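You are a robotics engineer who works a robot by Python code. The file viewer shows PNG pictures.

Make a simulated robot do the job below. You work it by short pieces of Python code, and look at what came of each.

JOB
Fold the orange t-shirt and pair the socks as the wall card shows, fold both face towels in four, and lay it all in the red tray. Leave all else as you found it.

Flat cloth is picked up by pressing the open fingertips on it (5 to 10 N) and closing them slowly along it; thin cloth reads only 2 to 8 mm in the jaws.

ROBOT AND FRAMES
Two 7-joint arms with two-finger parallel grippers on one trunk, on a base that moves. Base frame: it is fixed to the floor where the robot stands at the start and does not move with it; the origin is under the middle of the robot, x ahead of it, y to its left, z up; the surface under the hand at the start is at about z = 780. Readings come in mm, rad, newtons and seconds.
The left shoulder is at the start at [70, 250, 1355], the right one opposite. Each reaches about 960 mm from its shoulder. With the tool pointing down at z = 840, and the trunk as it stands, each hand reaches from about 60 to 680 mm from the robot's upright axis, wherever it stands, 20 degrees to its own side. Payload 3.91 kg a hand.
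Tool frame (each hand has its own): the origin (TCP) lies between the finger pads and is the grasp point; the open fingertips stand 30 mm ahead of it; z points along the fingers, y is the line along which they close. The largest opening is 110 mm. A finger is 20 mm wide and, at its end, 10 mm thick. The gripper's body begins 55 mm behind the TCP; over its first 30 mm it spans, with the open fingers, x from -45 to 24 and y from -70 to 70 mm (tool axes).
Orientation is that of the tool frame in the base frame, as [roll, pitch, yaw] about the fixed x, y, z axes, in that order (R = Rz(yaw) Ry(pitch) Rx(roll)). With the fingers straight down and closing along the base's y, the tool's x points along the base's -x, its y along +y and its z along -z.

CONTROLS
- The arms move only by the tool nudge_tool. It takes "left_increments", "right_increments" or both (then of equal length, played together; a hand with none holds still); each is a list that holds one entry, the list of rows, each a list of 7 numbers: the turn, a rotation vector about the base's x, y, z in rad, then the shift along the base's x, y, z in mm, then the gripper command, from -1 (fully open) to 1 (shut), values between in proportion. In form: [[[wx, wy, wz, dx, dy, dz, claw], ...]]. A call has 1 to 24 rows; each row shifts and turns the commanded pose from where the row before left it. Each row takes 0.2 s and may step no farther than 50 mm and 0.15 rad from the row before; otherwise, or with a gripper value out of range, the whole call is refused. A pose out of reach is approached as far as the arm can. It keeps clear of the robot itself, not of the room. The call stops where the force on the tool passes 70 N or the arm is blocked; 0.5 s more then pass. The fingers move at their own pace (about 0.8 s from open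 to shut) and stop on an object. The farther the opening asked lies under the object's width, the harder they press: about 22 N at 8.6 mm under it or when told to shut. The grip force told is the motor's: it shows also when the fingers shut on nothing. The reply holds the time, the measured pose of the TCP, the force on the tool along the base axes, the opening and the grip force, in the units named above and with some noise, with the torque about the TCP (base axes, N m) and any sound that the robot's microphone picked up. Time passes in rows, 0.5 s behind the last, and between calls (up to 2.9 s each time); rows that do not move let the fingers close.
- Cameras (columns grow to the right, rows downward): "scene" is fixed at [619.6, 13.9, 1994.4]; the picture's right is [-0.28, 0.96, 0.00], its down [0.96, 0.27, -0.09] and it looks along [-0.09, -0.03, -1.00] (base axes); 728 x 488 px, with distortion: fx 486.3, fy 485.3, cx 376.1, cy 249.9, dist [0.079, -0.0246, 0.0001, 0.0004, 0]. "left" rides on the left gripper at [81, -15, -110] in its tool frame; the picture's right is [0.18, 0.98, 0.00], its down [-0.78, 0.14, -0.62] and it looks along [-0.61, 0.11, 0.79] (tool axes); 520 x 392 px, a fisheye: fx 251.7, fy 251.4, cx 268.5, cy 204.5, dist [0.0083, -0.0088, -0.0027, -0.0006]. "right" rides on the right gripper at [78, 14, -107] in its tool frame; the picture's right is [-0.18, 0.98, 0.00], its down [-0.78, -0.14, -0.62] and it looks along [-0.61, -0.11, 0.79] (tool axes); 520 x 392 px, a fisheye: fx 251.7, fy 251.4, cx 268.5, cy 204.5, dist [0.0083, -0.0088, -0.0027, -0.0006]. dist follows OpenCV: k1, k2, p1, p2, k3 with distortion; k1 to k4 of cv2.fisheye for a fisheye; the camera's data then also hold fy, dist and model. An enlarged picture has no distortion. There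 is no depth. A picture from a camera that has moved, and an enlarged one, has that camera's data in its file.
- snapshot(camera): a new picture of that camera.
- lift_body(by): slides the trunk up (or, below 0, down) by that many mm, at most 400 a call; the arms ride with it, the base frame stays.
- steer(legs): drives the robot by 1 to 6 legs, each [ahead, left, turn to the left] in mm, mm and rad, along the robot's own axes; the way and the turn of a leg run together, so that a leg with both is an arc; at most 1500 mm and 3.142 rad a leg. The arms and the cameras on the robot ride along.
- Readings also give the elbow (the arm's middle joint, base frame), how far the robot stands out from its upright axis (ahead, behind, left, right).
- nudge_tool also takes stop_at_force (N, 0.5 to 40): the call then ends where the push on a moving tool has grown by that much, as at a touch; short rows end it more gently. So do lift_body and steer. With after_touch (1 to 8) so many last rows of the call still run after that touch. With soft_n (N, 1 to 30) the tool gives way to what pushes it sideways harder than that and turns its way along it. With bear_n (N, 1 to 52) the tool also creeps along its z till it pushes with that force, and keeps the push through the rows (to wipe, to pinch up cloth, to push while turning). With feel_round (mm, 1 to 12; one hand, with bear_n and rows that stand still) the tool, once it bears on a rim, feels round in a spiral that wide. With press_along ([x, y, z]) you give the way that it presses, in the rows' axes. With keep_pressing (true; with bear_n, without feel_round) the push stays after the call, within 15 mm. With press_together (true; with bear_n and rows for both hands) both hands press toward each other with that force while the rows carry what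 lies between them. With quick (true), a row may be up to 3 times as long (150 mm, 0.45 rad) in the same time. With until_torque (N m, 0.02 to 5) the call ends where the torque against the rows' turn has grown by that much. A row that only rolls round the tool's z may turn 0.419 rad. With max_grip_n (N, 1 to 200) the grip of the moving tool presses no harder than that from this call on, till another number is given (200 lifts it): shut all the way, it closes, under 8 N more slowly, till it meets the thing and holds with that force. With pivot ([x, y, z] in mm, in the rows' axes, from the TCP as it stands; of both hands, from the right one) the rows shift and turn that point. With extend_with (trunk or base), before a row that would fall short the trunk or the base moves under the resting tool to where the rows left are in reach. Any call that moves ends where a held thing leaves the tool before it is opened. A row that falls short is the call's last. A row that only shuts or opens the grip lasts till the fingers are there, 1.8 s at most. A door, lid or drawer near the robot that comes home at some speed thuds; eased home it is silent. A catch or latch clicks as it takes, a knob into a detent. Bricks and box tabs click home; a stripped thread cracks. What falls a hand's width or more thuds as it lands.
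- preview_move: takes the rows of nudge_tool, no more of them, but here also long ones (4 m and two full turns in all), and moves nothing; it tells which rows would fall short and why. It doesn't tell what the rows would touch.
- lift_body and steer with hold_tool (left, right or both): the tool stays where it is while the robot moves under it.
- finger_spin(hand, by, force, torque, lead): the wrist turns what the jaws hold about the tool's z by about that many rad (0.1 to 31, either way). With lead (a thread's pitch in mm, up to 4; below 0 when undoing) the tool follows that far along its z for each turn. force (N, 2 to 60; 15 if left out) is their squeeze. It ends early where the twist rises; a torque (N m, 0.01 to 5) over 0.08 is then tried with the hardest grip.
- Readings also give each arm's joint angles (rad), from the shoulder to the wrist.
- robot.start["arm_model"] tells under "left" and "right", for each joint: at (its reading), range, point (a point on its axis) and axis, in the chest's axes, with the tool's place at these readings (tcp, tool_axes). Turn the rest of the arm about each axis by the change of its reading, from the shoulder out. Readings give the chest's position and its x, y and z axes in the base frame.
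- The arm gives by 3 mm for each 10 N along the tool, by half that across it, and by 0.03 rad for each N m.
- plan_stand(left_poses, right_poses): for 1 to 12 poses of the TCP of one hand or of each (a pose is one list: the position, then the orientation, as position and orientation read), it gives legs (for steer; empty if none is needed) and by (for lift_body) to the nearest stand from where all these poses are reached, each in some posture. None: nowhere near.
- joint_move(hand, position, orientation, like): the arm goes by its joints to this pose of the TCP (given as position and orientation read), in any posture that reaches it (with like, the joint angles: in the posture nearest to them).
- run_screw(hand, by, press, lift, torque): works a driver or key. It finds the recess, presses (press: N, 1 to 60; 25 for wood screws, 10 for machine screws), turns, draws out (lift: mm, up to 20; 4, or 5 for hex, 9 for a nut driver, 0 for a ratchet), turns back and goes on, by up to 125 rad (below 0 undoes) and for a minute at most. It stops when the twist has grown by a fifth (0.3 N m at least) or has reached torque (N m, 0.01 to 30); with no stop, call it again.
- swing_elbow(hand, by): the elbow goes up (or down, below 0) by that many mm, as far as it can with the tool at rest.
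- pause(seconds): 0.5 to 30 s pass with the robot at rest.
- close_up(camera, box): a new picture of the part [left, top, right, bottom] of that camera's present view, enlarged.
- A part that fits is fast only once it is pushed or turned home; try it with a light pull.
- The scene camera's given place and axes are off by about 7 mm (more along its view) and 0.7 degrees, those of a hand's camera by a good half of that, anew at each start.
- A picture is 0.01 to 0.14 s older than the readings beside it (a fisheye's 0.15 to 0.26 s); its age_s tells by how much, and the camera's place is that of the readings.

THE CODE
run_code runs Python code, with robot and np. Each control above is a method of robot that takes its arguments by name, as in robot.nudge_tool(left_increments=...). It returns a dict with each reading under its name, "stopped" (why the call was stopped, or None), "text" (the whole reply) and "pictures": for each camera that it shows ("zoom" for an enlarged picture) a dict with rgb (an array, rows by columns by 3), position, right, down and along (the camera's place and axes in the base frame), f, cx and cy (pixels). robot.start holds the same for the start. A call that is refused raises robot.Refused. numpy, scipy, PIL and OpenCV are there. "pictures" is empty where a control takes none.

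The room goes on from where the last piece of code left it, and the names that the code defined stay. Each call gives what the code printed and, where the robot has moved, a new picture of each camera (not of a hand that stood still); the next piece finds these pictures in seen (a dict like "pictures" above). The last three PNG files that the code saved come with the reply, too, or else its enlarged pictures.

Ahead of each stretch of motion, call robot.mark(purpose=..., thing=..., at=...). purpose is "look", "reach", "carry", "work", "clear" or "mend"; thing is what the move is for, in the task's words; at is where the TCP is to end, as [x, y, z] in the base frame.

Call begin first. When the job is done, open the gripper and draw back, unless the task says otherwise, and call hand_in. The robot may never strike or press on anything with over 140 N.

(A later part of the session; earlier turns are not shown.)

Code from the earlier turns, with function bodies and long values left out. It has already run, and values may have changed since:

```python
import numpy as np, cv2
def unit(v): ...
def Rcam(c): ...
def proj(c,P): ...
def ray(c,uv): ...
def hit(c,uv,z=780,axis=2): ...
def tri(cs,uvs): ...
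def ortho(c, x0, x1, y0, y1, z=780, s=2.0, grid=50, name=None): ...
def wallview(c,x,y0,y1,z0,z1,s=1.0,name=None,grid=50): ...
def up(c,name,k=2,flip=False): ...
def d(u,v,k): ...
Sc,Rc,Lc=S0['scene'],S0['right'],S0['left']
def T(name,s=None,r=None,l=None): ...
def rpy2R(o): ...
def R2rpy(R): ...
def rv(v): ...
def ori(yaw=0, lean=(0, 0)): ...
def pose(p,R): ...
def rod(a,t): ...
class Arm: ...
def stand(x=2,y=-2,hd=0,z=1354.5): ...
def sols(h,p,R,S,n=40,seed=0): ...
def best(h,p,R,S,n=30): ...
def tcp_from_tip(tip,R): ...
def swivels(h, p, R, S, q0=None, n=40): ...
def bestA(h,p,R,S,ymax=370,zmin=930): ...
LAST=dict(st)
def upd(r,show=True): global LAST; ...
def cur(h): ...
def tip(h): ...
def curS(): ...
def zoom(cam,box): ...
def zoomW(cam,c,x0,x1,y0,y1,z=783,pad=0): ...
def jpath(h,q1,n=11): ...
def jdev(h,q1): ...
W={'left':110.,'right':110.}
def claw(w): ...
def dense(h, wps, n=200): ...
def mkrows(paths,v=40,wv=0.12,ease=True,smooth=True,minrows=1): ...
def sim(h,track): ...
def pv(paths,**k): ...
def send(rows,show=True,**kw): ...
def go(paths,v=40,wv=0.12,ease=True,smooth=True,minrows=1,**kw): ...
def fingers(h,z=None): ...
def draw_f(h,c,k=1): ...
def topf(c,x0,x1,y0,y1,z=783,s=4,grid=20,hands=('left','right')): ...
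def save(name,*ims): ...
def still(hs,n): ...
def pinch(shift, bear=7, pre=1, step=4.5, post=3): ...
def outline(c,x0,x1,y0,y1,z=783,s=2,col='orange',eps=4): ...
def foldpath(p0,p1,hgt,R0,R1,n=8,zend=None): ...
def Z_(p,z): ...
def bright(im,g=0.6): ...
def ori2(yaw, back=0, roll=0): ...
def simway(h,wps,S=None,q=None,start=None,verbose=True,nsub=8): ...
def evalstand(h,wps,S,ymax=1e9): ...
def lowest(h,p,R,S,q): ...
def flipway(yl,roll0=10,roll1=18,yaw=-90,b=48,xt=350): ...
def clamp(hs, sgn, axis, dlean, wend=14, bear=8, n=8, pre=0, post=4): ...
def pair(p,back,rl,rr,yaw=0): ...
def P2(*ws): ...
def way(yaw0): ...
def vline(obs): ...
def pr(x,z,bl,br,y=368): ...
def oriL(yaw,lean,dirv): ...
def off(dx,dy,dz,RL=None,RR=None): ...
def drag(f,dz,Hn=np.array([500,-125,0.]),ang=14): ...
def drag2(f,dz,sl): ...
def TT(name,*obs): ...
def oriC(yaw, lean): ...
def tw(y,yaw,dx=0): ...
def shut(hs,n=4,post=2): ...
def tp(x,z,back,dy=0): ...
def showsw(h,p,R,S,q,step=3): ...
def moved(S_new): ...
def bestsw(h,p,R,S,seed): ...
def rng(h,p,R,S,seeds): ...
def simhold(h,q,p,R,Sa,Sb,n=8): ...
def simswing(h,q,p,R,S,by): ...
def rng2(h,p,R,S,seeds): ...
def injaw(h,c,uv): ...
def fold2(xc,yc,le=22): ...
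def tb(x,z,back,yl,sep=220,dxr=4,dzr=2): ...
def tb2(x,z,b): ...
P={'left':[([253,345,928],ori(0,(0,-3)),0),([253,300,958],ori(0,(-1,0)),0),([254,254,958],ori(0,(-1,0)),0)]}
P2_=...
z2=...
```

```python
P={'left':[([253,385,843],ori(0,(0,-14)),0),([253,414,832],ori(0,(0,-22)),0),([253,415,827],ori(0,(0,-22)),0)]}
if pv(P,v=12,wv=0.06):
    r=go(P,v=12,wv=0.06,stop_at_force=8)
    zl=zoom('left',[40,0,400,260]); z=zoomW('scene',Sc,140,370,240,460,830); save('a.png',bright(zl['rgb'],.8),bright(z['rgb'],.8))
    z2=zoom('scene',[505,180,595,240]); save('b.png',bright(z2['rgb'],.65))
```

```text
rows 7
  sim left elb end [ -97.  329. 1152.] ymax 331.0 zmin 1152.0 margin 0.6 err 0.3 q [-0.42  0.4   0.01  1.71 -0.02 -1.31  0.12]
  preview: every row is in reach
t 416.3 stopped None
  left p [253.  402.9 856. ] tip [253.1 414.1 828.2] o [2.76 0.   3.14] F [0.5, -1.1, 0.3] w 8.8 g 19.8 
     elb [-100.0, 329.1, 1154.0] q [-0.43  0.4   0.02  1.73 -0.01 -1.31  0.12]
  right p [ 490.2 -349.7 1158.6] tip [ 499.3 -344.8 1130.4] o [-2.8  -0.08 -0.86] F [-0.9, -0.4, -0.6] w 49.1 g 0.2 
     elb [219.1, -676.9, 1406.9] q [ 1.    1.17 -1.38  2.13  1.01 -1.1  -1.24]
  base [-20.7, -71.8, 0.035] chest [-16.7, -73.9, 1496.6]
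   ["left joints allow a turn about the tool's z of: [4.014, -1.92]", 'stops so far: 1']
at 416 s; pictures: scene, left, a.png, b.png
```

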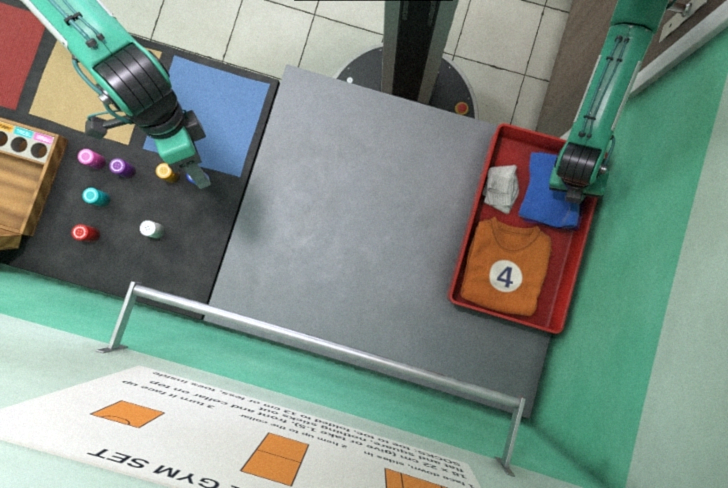

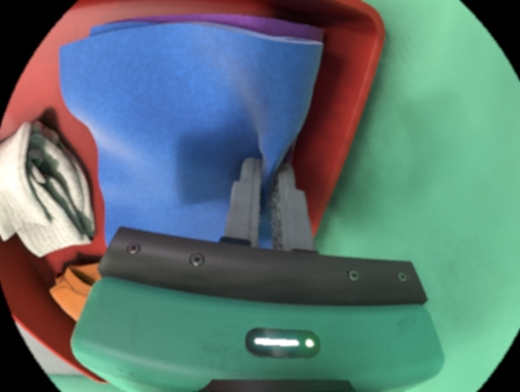

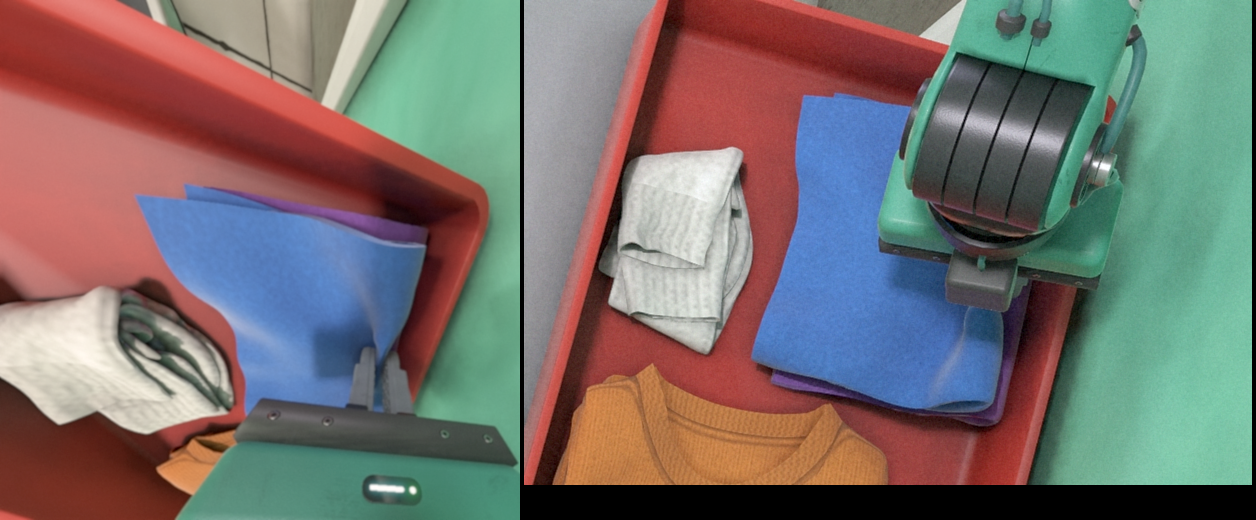

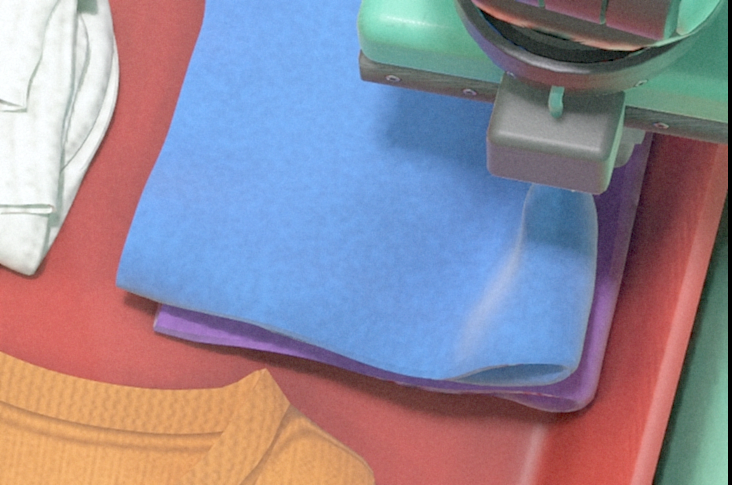

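```python
robot.mark(purpose='clear',thing='blue face towel (let go in the red tray)',at=[340,355,925])
P={'left':[([253,414,830],ori(0,(0,-22)),24),([253,411,845],ori(0,(0,-21)),32),([256,398,874],ori(0,(0,-20)),38),([345,365,895],ori(28,(-10,-16)),52)]}
if pv(P,v=15,wv=0.08):
    r=go(P,v=15,wv=0.08)
    z=zoomW('scene',Sc,140,370,240,460,830); save('a.png',bright(z['rgb'],.8))
    Z=zoomW('scene',Sc,330,600,170,430,z=800); im=ortho(Z,330,600,170,430,z=797,s=3,grid=20); save('b.png',bright(im,.8))
```

```text
rows 12
  sim left elb end [ -60.  260. 1118.] ymax 334.0 zmin 1118.0 margin 0.57 err 0.3 q [-0.3   0.21  0.14  1.86 -0.02 -1.38  0.4 ]
  preview: every row is in reach
t 419.3 stopped None
  left p [340.  356.8 922.5] tip [345.  365.  894.1] o [ 2.97  0.28 -2.68] F [-0.3, 0.0, -0.6] w 51.7 g 0.1 
     elb [-60.8, 259.0, 1118.0] q [-0.31  0.2   0.15  1.87 -0.02 -1.38  0.4 ]
  right p [ 490.  -349.7 1158.6] tip [ 499.1 -344.8 1130.4] o [-2.8  -0.08 -0.86] F [-0.7, -0.2, -0.4] w 49.1 g 0.1 
     elb [219.1, -676.9, 1406.9] q [ 1.    1.18 -1.38  2.13  1.01 -1.1  -1.24]
  base [-20.7, -71.8, 0.035] chest [-16.5, -74.0, 1496.6]
   ["left joints allow a turn about the tool's z of: [4.538, -1.047]", 'stops so far: 1']
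at 419 s; pictures: scene, left, a.png, b.png
```

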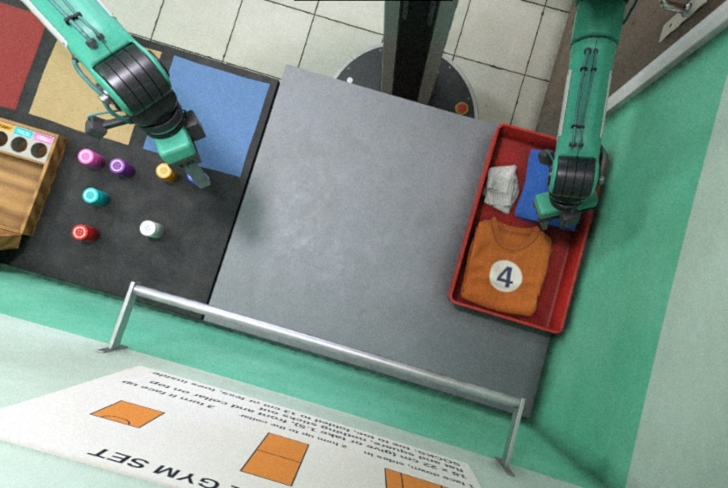

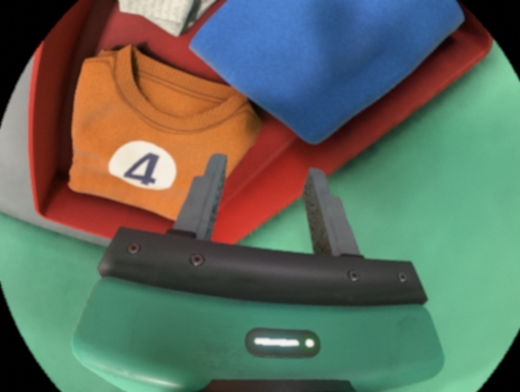

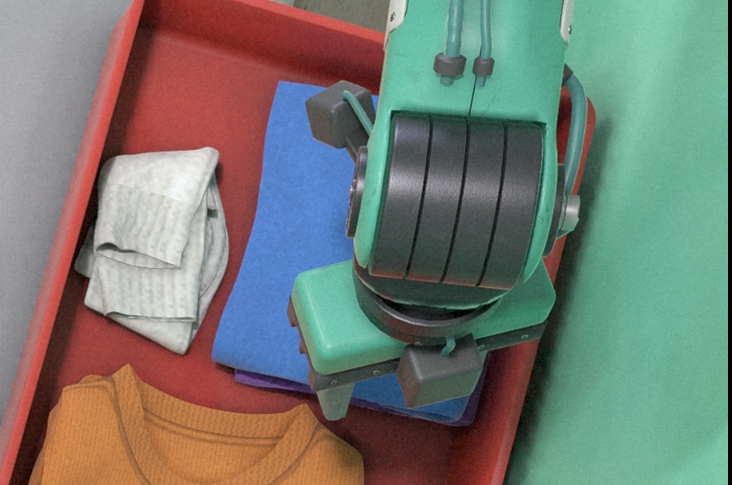

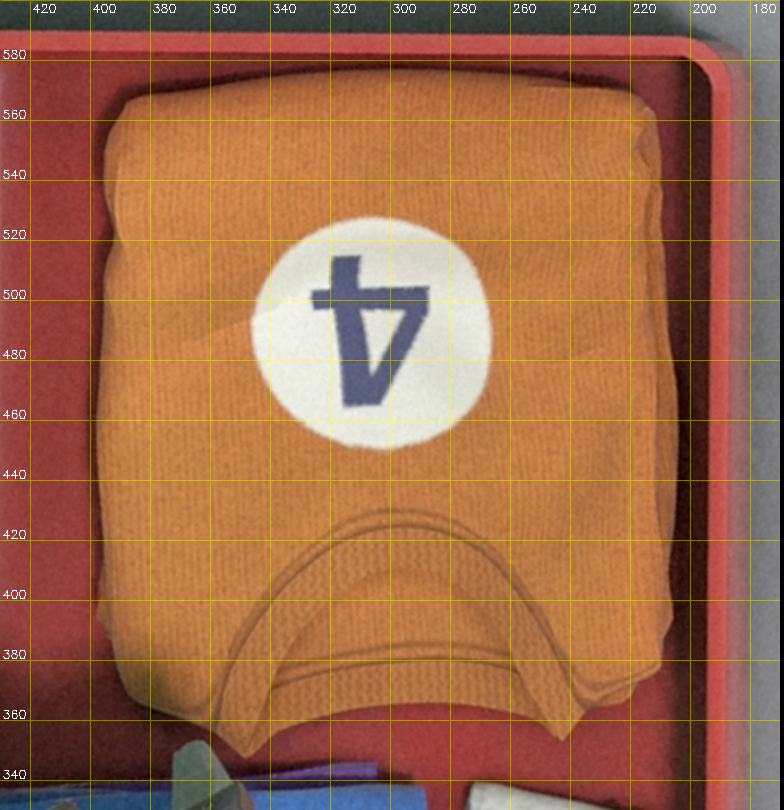

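```python
RP=oriL(90,10,(0,-1))
P={'left':[([400,400,870],oriL(65,12,(-0.4,-1)),58),([434,422,835],RP,58)]}
robot.mark(purpose='reach',thing='orange t-shirt (square its left edge)',at=[434,417,865])
if pv(P,v=26,wv=0.11):
    r=go(P,v=26,wv=0.11)
    l=robot.snapshot(camera='left')['pictures']['left']
    save('a.png',bright(topf(zoom('left',[120,40,420,260]),340,540,350,460,790,5,20,['left']),.8))
    save('b.png',bright(zoom('left',[0,20,200,260])['rgb'],.7))
```

```text
rows 11
  sim left elb end [ 112.  207. 1104.] ymax 259.0 zmin 1098.0 margin 0.44 err 0.3 q [ 0.14  0.04  0.47  1.34 -0.18 -1.4   1.09]
  preview: every row is in reach
t 421.9 stopped None
  left p [434.3 416.4 864.5] tip [434.4 421.8 835. ] o [-3.14  0.18 -1.57] F [0.1, -0.4, -0.8] w 57.6 g 0.1 
     elb [109.9, 204.0, 1103.1] q [ 0.13  0.03  0.48  1.36 -0.18 -1.4   1.08]
  right p [ 490.7 -349.7 1158.3] tip [ 499.8 -344.8 1130.1] o [-2.8  -0.08 -0.86] F [-0.9, -0.1, -0.5] w 49.1 g 0.2 
     elb [217.9, -677.0, 1407.0] q [ 1.    1.18 -1.38  2.14  1.01 -1.1  -1.23]
  base [-20.7, -71.8, 0.035] chest [-15.1, -74.2, 1496.5]
   ["left joints allow a turn about the tool's z of: [5.061, -1.396]", 'stops so far: 1']
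at 422 s; pictures: scene, left, a.png, b.png
```

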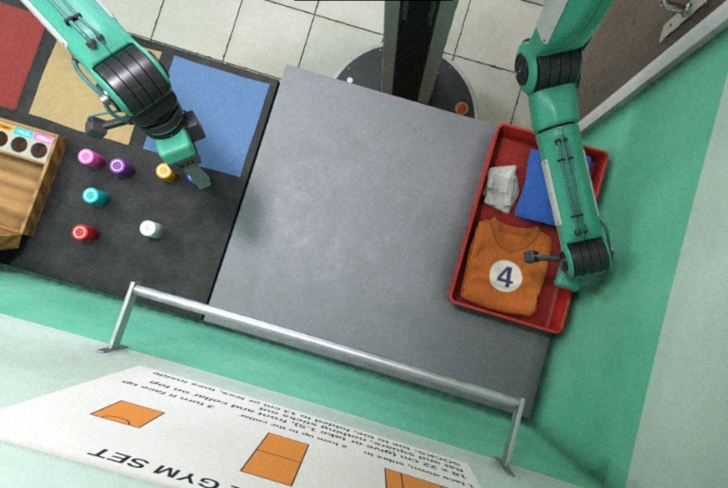

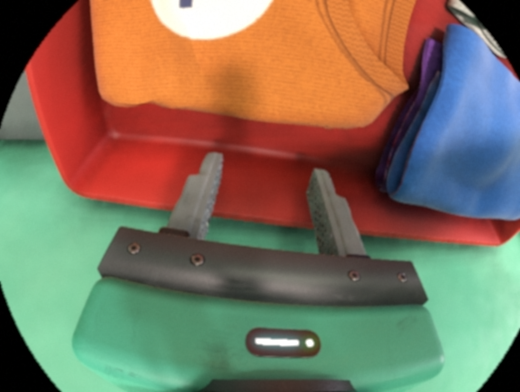

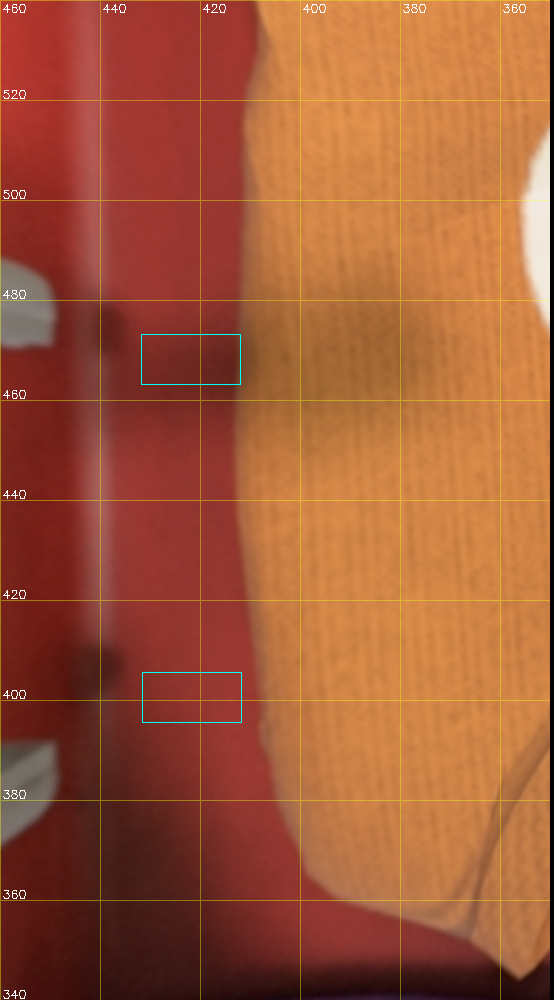

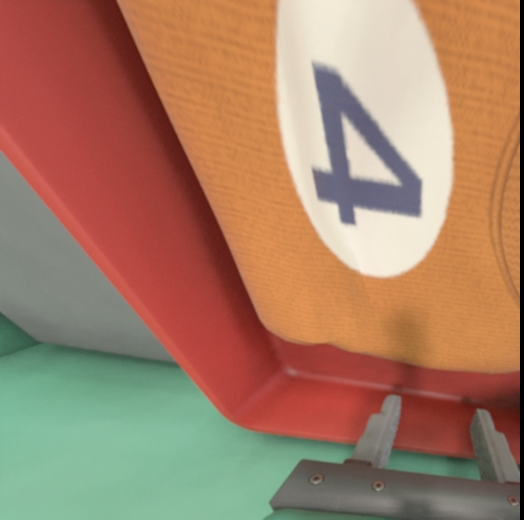

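```python
zt_=zoom('left',[360,10,520,220]); save('b.png',bright(zt_['rgb'],.6))
z2=zoom('scene',[505,190,595,243]); save('a.png',bright(z2['rgb'],.6))
```

```text
at 422 s; pictures: b.png, a.png
```

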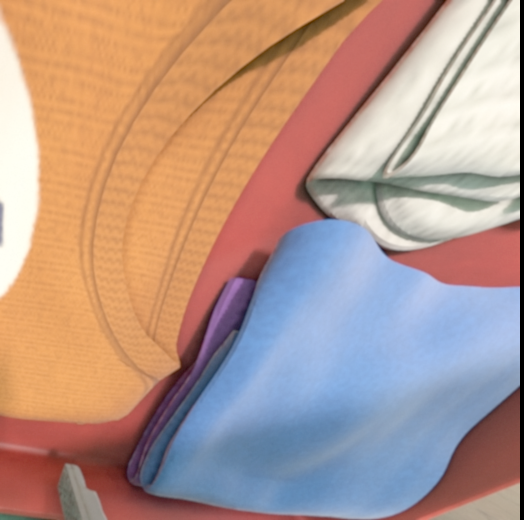

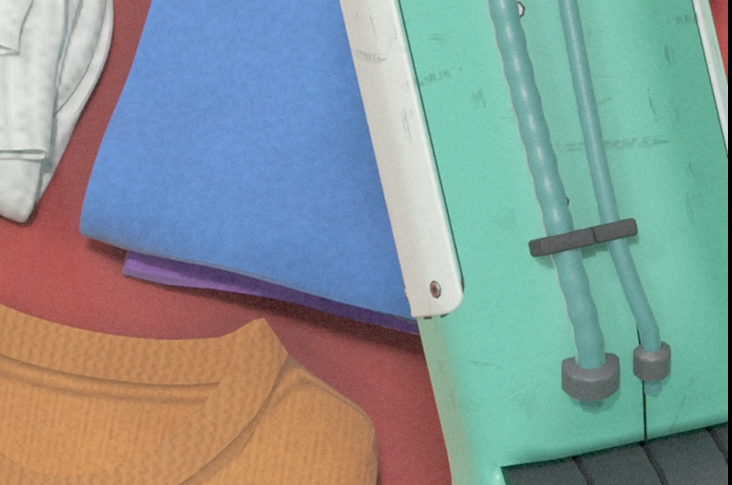

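```python
for zz in (800,810,820): print(zz,hit(zt_,[(235,330),(285,228),(232,280),(143,485),(128,475),(205,345)],zz).round())
zq=zoom('left',[385,25,465,115]); save('b.png',bright(zq['rgb'],.55))
zq2=zoom('left',[360,110,440,200]); save('c.png',bright(zq2['rgb'],.55))
```

```text
800 [[334. 331. 800.]
 [343. 296. 800.]
 [352. 314. 800.]
 [316. 452. 800.]
 [336. 443. 800.]
 [344. 341. 800.]]
810 [[341. 331. 810.]
 [350. 297. 810.]
 [358. 314. 810.]
 [324. 443. 810.]
 [343. 435. 810.]
 [351. 339. 810.]]
820 [[348. 330. 820.]
 [357. 299. 820.]
 [364. 315. 820.]
 [332. 435. 820.]
 [350. 427. 820.]
 [357. 338. 820.]]
at 422 s; pictures: b.png, c.png
```

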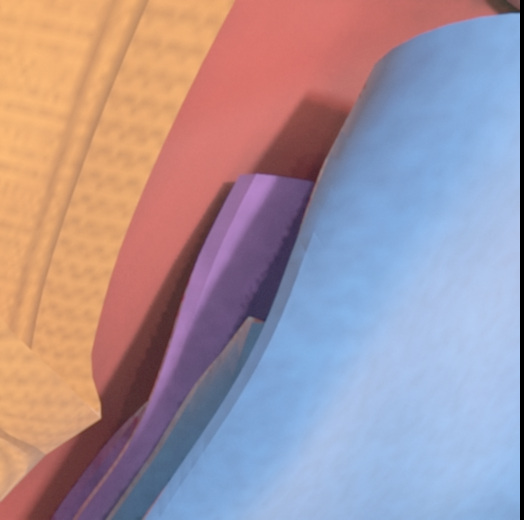

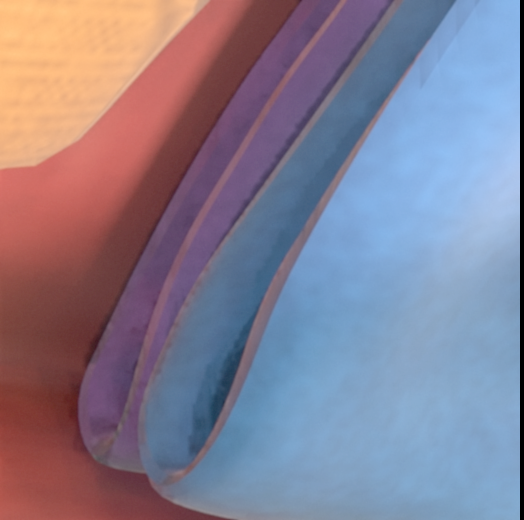

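```python
robot.mark(purpose='work',thing='orange t-shirt (square its left edge)',at=[434,394,818])
r=go({'left':[([434,426,815],RP,58),([434,426,788],RP,58)]},v=14,stop_at_force=6)
if not r['stopped']:
    r=go({'left':[([434,399,788],RP,58)]},v=5,show=True)
    A=bright(zoom('left',[100,40,440,280])['rgb'],.8); save('c.png',A)
    Z=zoomW('scene',Sc,330,600,170,430,z=800); save('b.png',bright(ortho(Z,330,600,170,430,z=797,s=3,grid=20),.8))
```

```text
t 424.3 stopped None
  left p [433.8 421.6 817. ] tip [433.8 426.7 787.4] o [ 3.14  0.17 -1.57] F [-0.2, -0.6, -0.2] w 57.6 g 0.0 
     elb [120.9, 214.0, 1106.1] q [ 0.16  0.06  0.48  1.18 -0.18 -1.27  1.09]
  right p [ 490.5 -349.7 1158.4] tip [ 499.6 -344.8 1130.2] o [-2.8  -0.08 -0.86] F [-0.8, -0.1, -0.5] w 49.1 g 0.0 
     elb [217.9, -677.0, 1407.0] q [ 1.    1.18 -1.38  2.14  1.01 -1.1  -1.23]
  base [-20.7, -71.8, 0.035] chest [-15.3, -74.1, 1496.5]
   ["left joints allow a turn about the tool's z of: [5.061, -2.618]", 'stops so far: 1']
t 426.1 stopped None
  left p [433.6 394.2 817.3] tip [433.5 399.3 787.7] o [ 3.14  0.17 -1.57] F [0.5, 0.3, -0.3] w 57.6 g 0.0 
     elb [115.0, 196.0, 1103.0] q [ 0.14  0.01  0.47  1.23 -0.21 -1.28  1.12]
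  right p [ 490.5 -349.8 1158.4] tip [ 499.6 -344.9 1130.2] o [-2.8  -0.08 -0.86] F [-0.8, -0.2, -0.5] w 49.1 g 0.0 
     elb [217.9, -677.0, 1407.0] q [ 1.    1.18 -1.38  2.14  1.01 -1.1  -1.23]
  base [-20.7, -71.8, 0.035] chest [-15.4, -74.3, 1496.5]
   ["left joints allow a turn about the tool's z of: [5.061, -1.396]", 'stops so far: 1']
at 426 s; pictures: scene, left, c.png, b.png
```

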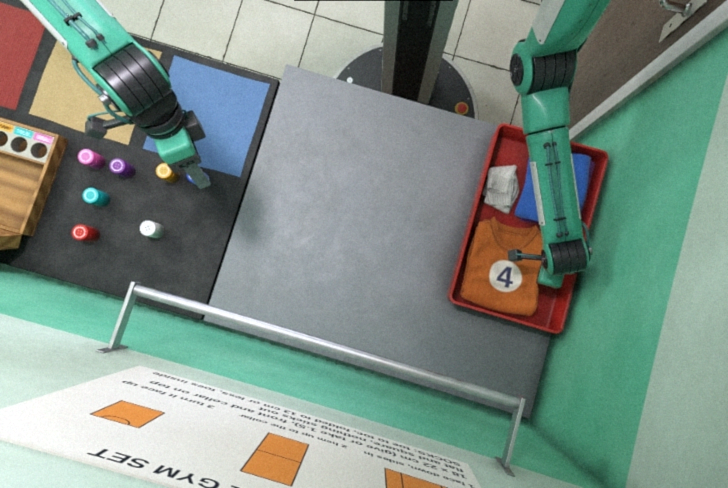

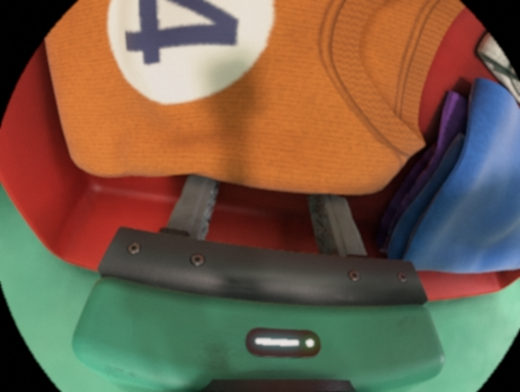

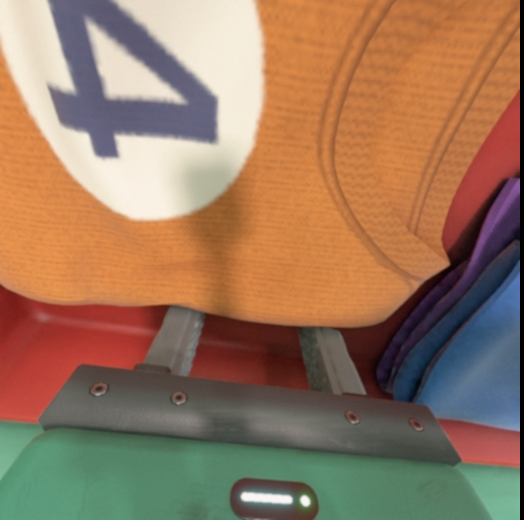

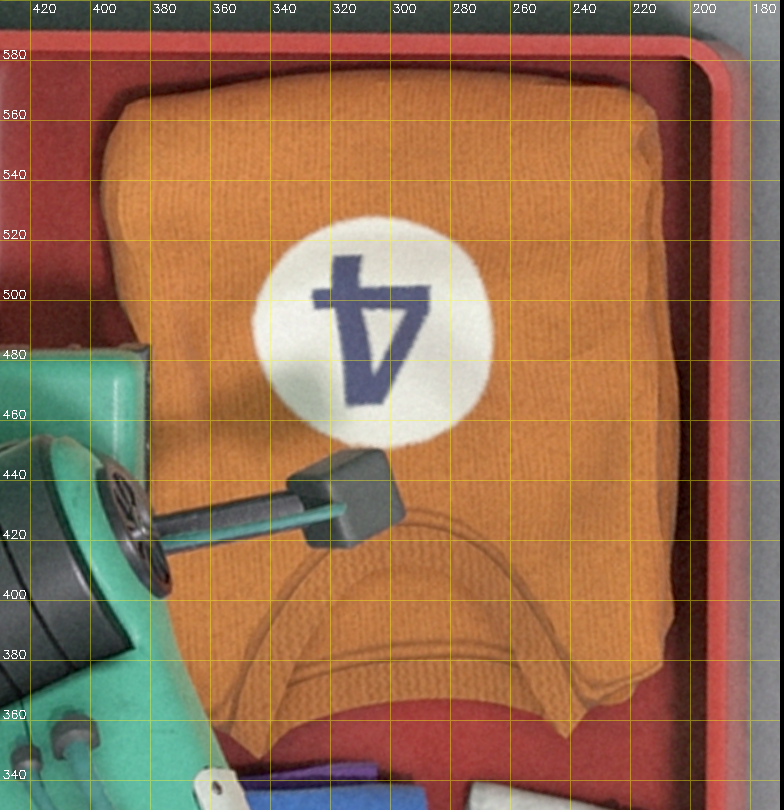

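```python
Z=zoomW('scene',Sc,140,370,260,460,z=820); A=bright(ortho(Z,140,370,260,460,z=820,s=3,grid=20),.75)
robot.mark(purpose='clear',thing='orange t-shirt',at=[420,395,900])
r=go({'left':[([434,412,792],RP,58),([432,414,835],RP,62),([415,405,872],RP,70)]},v=16,wv=0.1)
Z=zoomW('scene',Sc,140,370,260,460,z=820); save('a.png',A,bright(ortho(Z,140,370,260,460,z=820,s=3,grid=20),.75))
Z=zoomW('scene',Sc,330,600,170,430,z=800); save('b.png',bright(ortho(Z,330,600,170,430,z=797,s=3,grid=20),.8))
l=robot.snapshot(camera='left')['pictures']['left']; save('c.png',bright(ortho(l,200,600,260,470,z=800,s=2,grid=20),.75))
```

```text
t 428.8 stopped None
  left p [415.5 400.7 902.9] tip [415.6 406.1 873.4] o [-3.14  0.18 -1.58] F [0.3, -0.2, -0.3] w 69.5 g 0.1 
     elb [87.1, 189.0, 1099.0] q [ 0.07  0.    0.47  1.54 -0.19 -1.51  1.07]
  right p [ 490.4 -349.6 1158.4] tip [ 499.5 -344.7 1130.2] o [-2.8  -0.08 -0.86] F [-0.7, -0.2, -0.4] w 49.1 g 0.0 
     elb [217.9, -677.0, 1407.0] q [ 1.    1.18 -1.38  2.14  1.01 -1.1  -1.23]
  base [-20.7, -71.8, 0.035] chest [-15.5, -74.0, 1496.3]
   ["left joints allow a turn about the tool's z of: [5.061, -0.873]", 'stops so far: 1']
at 429 s; pictures: scene, left, a.png, b.png, c.png
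```

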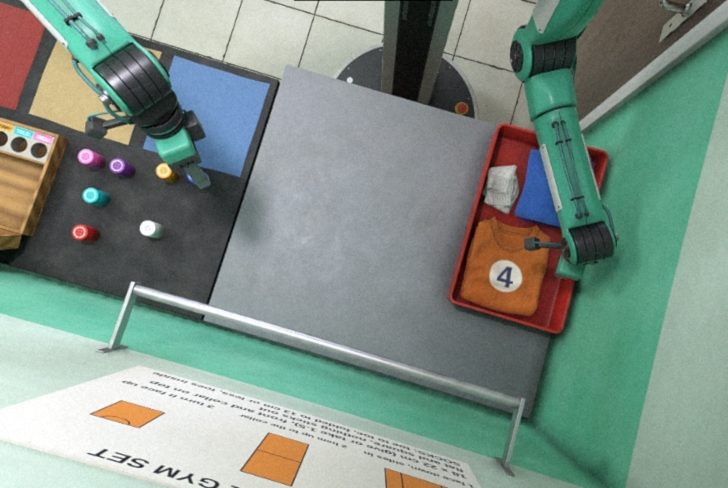

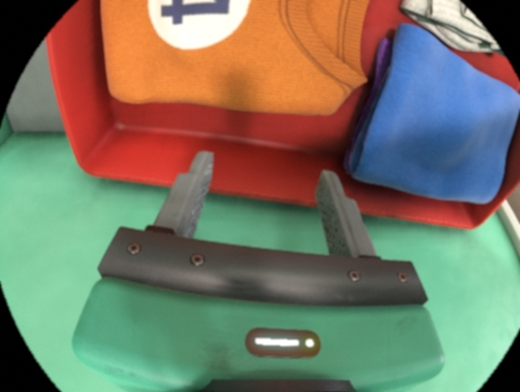

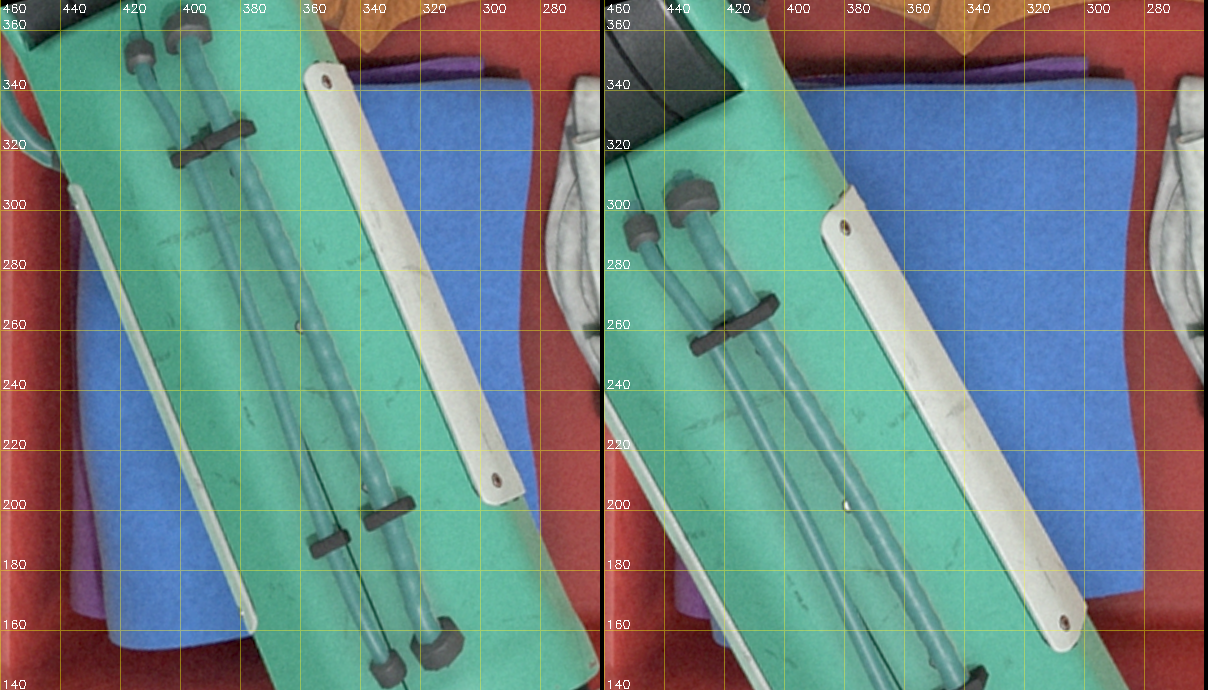

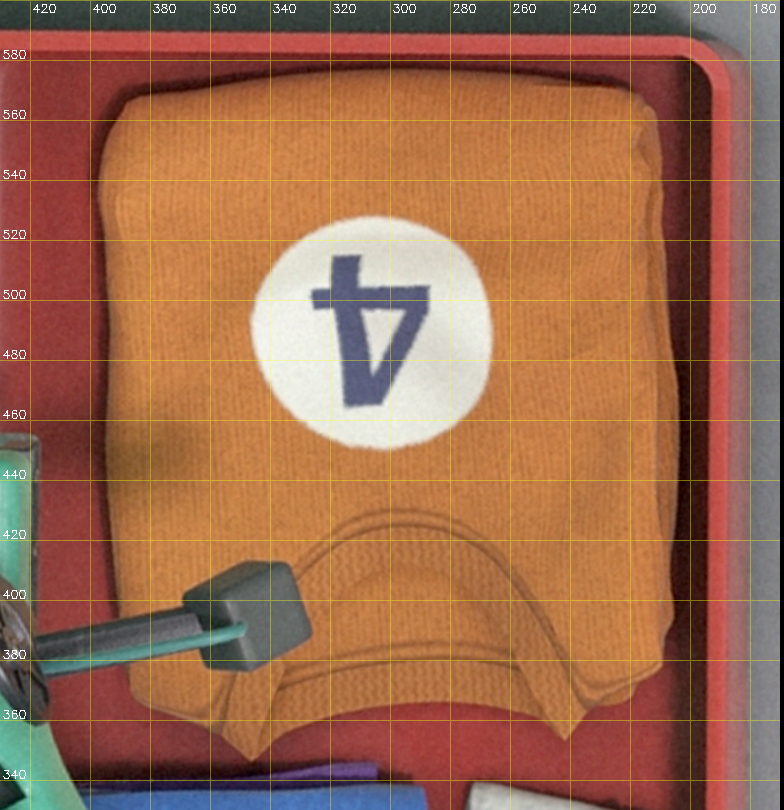

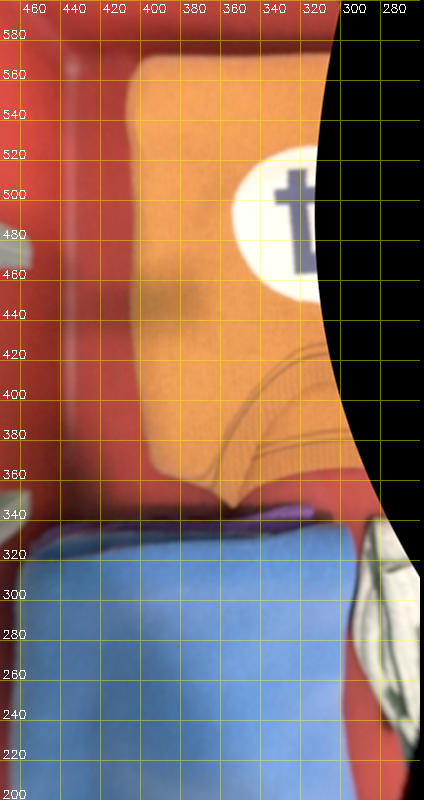

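```python
RS=oriL(92,4,(0,-1))
P={'left':[([335,388,872],oriL(91,7,(0,-1)),90),([253,379,852],RS,100)]}
robot.mark(purpose='mend',thing='blue face towel (even up its top half)',at=[253,396,850])
o=simway('left',[w[:2] for w in P['left']]+[([253,398,818],oriL(87,4,(0,-1)))])
if max(x[2] for x in o)<345 and pv(P,v=26):
    r=go(P,v=26)
    zl=zoom('left',[20,0,500,260]); save('a.png',bright(zl['rgb'],.75))
    Z=zoomW('scene',Sc,140,370,260,460,z=820); save('b.png',bright(ortho(Z,140,370,260,460,z=820,s=3,grid=20),.75))
```

```text
left tip [335. 388. 872.] elb [  21.  164. 1097.] ymax 187 wr [ 335.  361. 1090.] m 0.34(j2) err 0 q [-0.1  -0.06  0.52  1.72 -0.11 -1.54  1.03]
  left tip [253. 379. 852.] elb [ -43.  144. 1107.] ymax 162 wr [ 253.  364. 1072.] m 0.29(j2) err 0 q [-0.26 -0.11  0.59  1.8  -0.   -1.49  0.97]
  left tip [253. 398. 818.] elb [ -41.  167. 1105.] ymax 167 wr [ 253.  383. 1037.] m 0.30(j2) err 0 q [-0.25 -0.05  0.59  1.68  0.04 -1.4   0.9 ]
rows 8
  sim left elb end [ -43.  144. 1107.] ymax 190.0 zmin 1096.0 margin 0.29 err 0.3 q [-0.26 -0.11  0.59  1.8  -0.   -1.49  0.97]
  preview: every row is in reach
t 430.9 stopped None
  left p [252.9 375.9 881.9] tip [253.  377.9 852. ] o [-3.14  0.07 -1.53] F [0.4, -0.5, -0.7] w 99.6 g 0.2 
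     elb [-43.2, 138.9, 1107.0] q [-0.26 -0.12  0.61  1.81 -0.   -1.48  0.96]
  right p [ 490.6 -349.9 1158.3] tip [ 499.7 -345.  1130.1] o [-2.8  -0.08 -0.86] F [-0.7, -0.3, -0.4] w 49.1 g 0.1 
     elb [219.1, -677.0, 1405.9] q [ 1.    1.17 -1.38  2.13  1.01 -1.1  -1.24]
  base [-20.7, -71.8, 0.035] chest [-16.4, -74.3, 1496.2]
   ["left joints allow a turn about the tool's z of: [5.411, -0.349]", 'stops so far: 1']
at 431 s; pictures: scene, left, a.png, b.png
```

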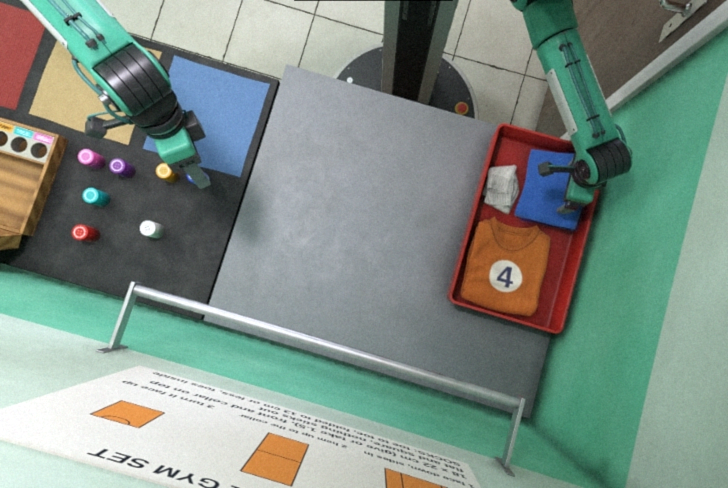

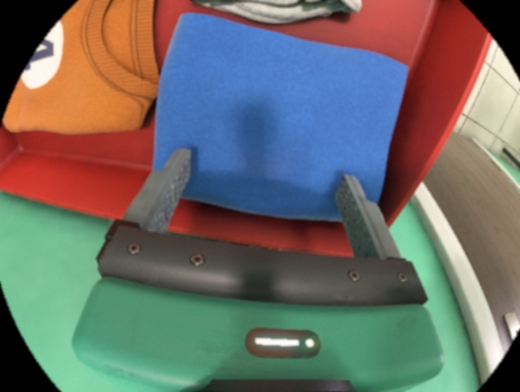

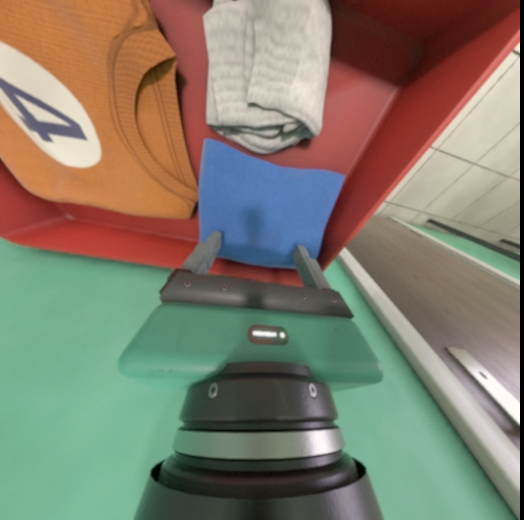

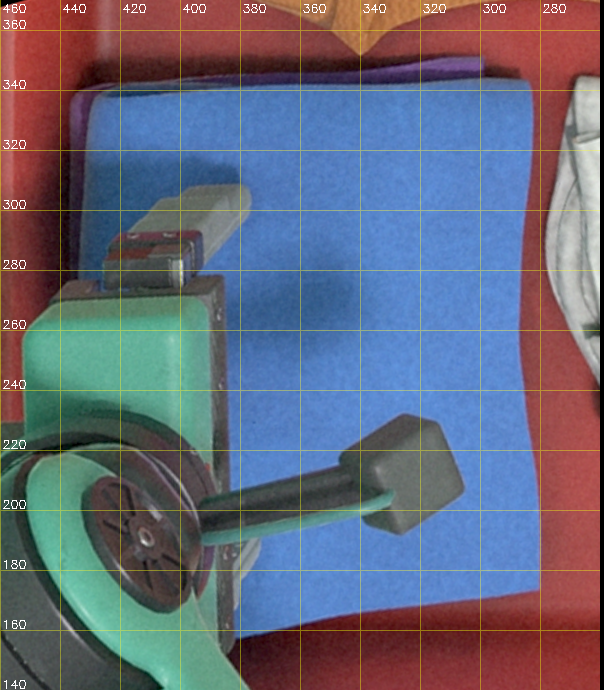

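```python
r=go({'left':[([253,378,832],RS,100)]},v=10,show=False)
r=send(still(['left'],6),bear_n=3.5)
n=6; rows={'left':[[0,0,-np.radians(4)/n,0,22/n,0,claw(W['left'])] for i in range(n)]}
r=send(rows,bear_n=3.5)
zl=zoom('left',[20,0,500,260]); save('a.png',bright(zl['rgb'],.75))
Z=zoomW('scene',Sc,140,370,260,460,z=820); save('b.png',bright(ortho(Z,140,370,260,460,z=820,s=3,grid=20),.75))
```

```text
t 433.3 stopped None
  left p [252.8 376.5 855.5] tip [252.8 378.5 825.6] o [-3.14  0.07 -1.54] F [-0.1, -0.4, 0.4] w 99.5 g 0.0 
     elb [-41.0, 144.0, 1107.0] q [-0.25 -0.11  0.6   1.73  0.   -1.42  0.97]
  right p [ 490.5 -349.9 1158.3] tip [ 499.6 -345.  1130.1] o [-2.8  -0.08 -0.86] F [-0.9, -0.3, -0.3] w 49.1 g 0.0 
     elb [219.0, -677.1, 1407.0] q [ 1.    1.17 -1.38  2.13  1.01 -1.1  -1.24]
  base [-20.7, -71.8, 0.035] chest [-16.3, -74.6, 1496.6]
   ['left_mean force: [0.36, -0.23, 0.03]', 'right_mean force: [-0.85, -0.26, -0.4]', "left joints allow a turn about the tool's z of: [5.411, -0.349]", 'stops so far: 1']
t 434.9 stopped None
  left p [253.1 398.4 851.1] tip [253.  400.4 821.2] o [ 3.14  0.07 -1.6 ] F [0.7, -2.0, 1.0] w 99.5 g 0.1 
     elb [-40.2, 165.9, 1105.0] q [-0.25 -0.05  0.6   1.68  0.04 -1.41  0.9 ]
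  right p [ 490.6 -350.  1158.2] tip [ 499.7 -345.1 1130. ] o [-2.8  -0.08 -0.86] F [-0.9, -0.2, -0.6] w 49.1 g 0.1 
     elb [219.0, -677.1, 1407.0] q [ 1.    1.17 -1.38  2.13  1.01 -1.1  -1.24]
  base [-20.7, -71.8, 0.035] chest [-16.3, -74.7, 1496.6]
   ["left joints allow a turn about the tool's z of: [5.236, -0.524]", 'stops so far: 1']
at 435 s; pictures: scene, left, a.png, b.png
```

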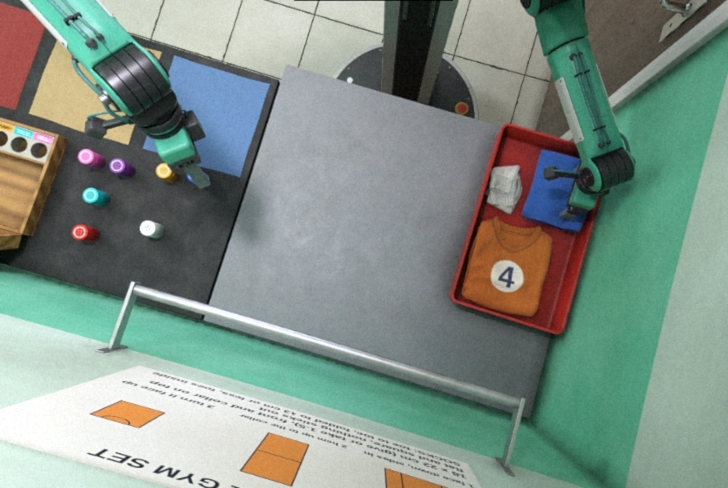

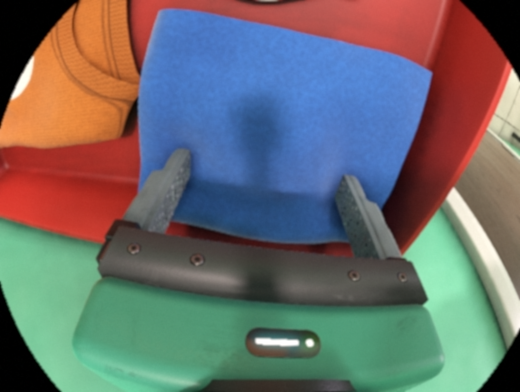

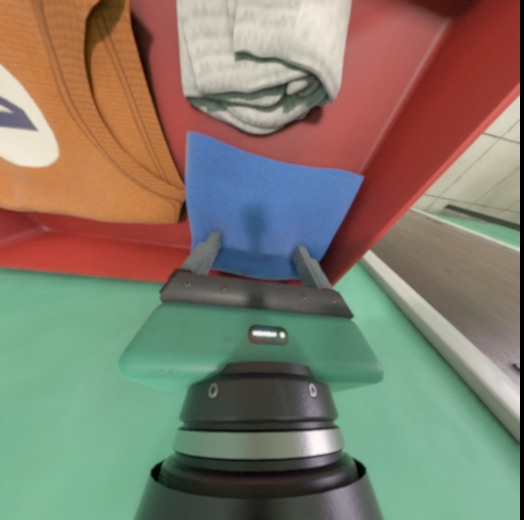

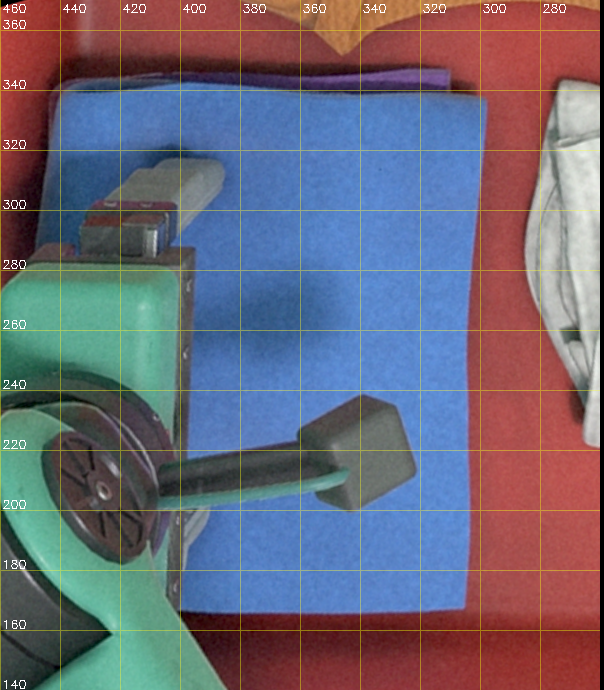

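```python
robot.mark(purpose='clear',thing='blue face towel and red tray',at=[380,60,1010])
RE=oriL(70,12,(-0.7,-0.7))
P={'left':[([253,398,850],oriL(88,4,(0,-1)),100),([275,330,915],oriL(84,8,(-0.3,-1)),104),([385,65,980],RE,110)]}
o=simway('left',[w[:2] for w in P['left']])
if max(x[2] for x in o)<345 and pv(P,v=30):
    rows,tr=mkrows(P,v=30); n=len(rows['left'])
    r=send(rows)
    Z=zoomW('scene',Sc,130,600,170,470,z=805); save('a.png',bright(ortho(Z,130,600,170,470,z=805,s=2.2,grid=20),.8))
```

```text
left tip [253. 398. 850.] elb [ -43.  163. 1106.] ymax 166 wr [ 253.  383. 1069.] m 0.34(j2) err 0 q [-0.26 -0.06  0.6   1.77  0.04 -1.48  0.91]
  left tip [275. 330. 915.] elb [ -56.  118. 1113.] ymax 157 wr [ 266.  301. 1133.] m 0.24(j2) err 0 q [-0.3  -0.16  0.45  2.02 -0.11 -1.58  0.94]
  left tip [385.  65. 980.] elb [ -13.   17. 1134.] ymax 101 wr [ 353.   33. 1195.] m 0.00(j2) err 0 q [-0.22 -0.4  -0.15  1.98 -0.57 -1.63  1.14]
rows 15
  sim left elb end [ -13.   17. 1134.] ymax 166.0 zmin 1105.0 margin 0.0 err 0.0 q [-0.22 -0.4  -0.15  1.98 -0.57 -1.63  1.14]
  preview: every row is in reach
t 438.5 stopped None
  left p [ 380.1   60.5 1008.8] tip [384.5  64.9 979.4] o [-3.05  0.19 -1.91] F [0.2, 0.0, -0.4] w 108.6 g 0.0 
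     elb [-3.0, 106.9, 1106.0] q [-0.17 -0.16 -0.31  1.99 -0.39 -1.74  1.37]
  right p [ 490.5 -350.2 1158.1] tip [ 499.6 -345.3 1129.9] o [-2.8  -0.08 -0.86] F [-0.8, -0.1, -0.5] w 49.1 g 0.1 
     elb [219.0, -677.1, 1407.0] q [ 1.    1.17 -1.38  2.13  1.01 -1.1  -1.23]
  base [-20.7, -71.8, 0.035] chest [-16.0, -75.9, 1496.9]
   ["left joints allow a turn about the tool's z of: [6.283, 0.0]", 'stops so far: 1']
at 438 s; pictures: scene, left, a.png
```

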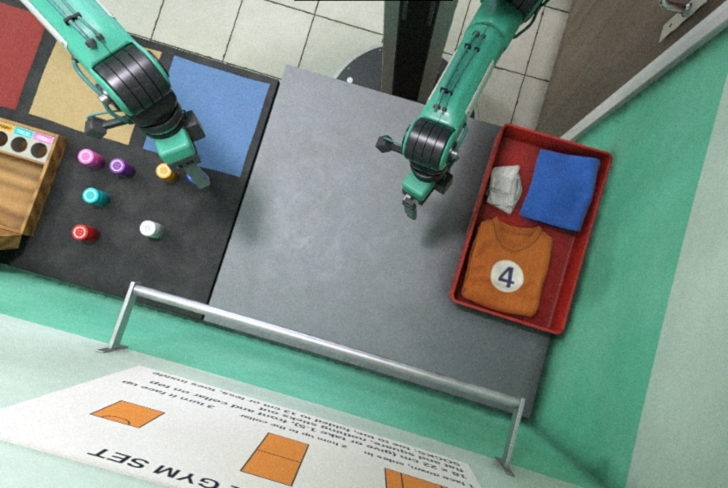

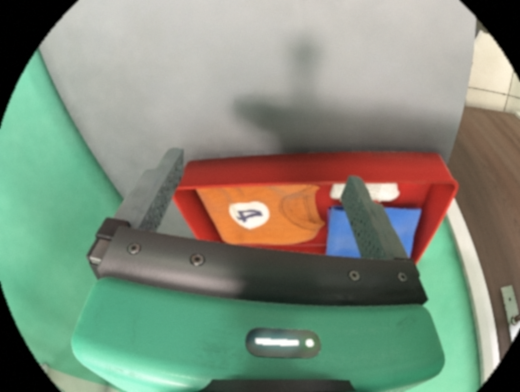

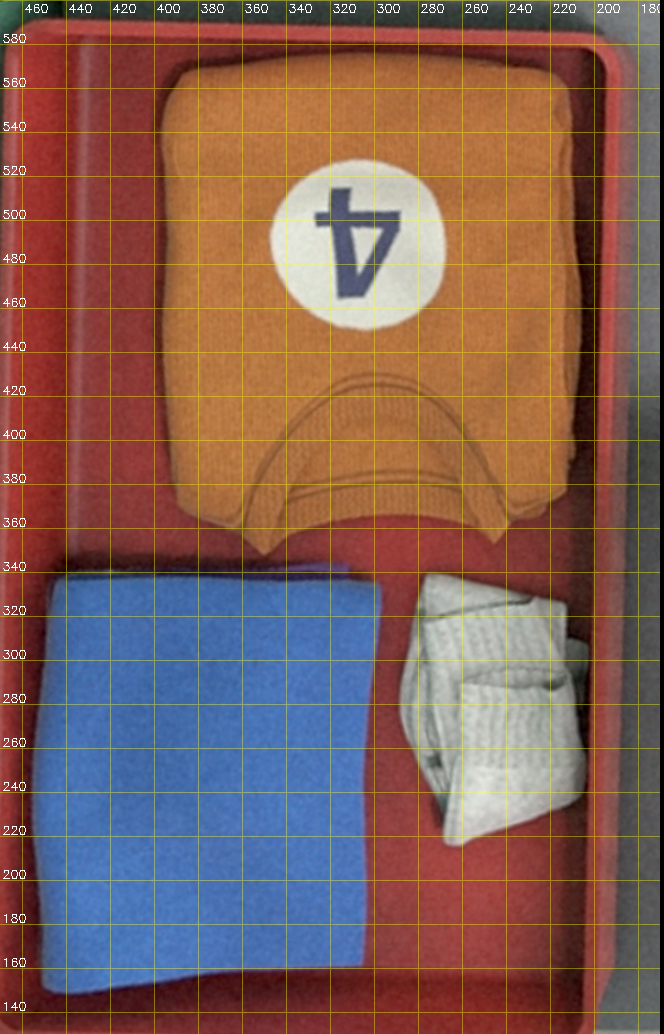

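```python
Z=zoomW('scene',Sc,330,600,180,430,z=800); print('shirt'); _=outline(Z,340,600,180,430,z=797)
Zb=zoomW('scene',Sc,135,360,190,465,z=815); print('blue'); _=outline(Zb,135,360,280,470,z=820,col='blue'); print('socks'); _=outline(Zb,200,350,195,295,z=800,col='white')
save('a.png',bright(Zb['rgb'],.8))
s0=robot.start['pictures']['scene']['rgb']; s1=robot.snapshot(camera='scene')['pictures']['scene']['rgb']
save('b.png',s0,s1)
zl=zoom('left',[300,165,440,265]); save('c.png',bright(zl['rgb'],.7))
print(LAST['left_width'],LAST['right_width'])
```

```text
shirt
(568,388) (557,396) (538,400) (494,397) (436,400) (384,395) (368,390) (356,364) (347,354) (358,336) (364,310) (364,272) (360,258) (352,247) (362,238) (365,226) (375,214) (386,213) (390,209) (414,211) (458,206) (561,214) (569,227) (576,290) (575,336)
  rect [463. 304.] [227. 194.] 2.7 fill 0.89
blue
(340,437) (328,441) (246,449) (158,444) (155,431) (165,368) (168,303) (260,302) (336,294) (340,312) (343,428)
  rect [248. 373.] [152. 190.] 88.0 fill 0.9
socks
(284,232) (281,235) (286,238) (288,262) (256,262) (219,268) (222,265) (215,266) (226,234) (228,236) (234,225) (248,216) (250,222) (256,222) (250,225) (263,227) (266,230) (262,230) (263,232)
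  rect [249. 241.] [49. 73.] 84.2 fill 0.66
108.6 49.1
at 438 s; pictures: a.png, b.png, c.png
```

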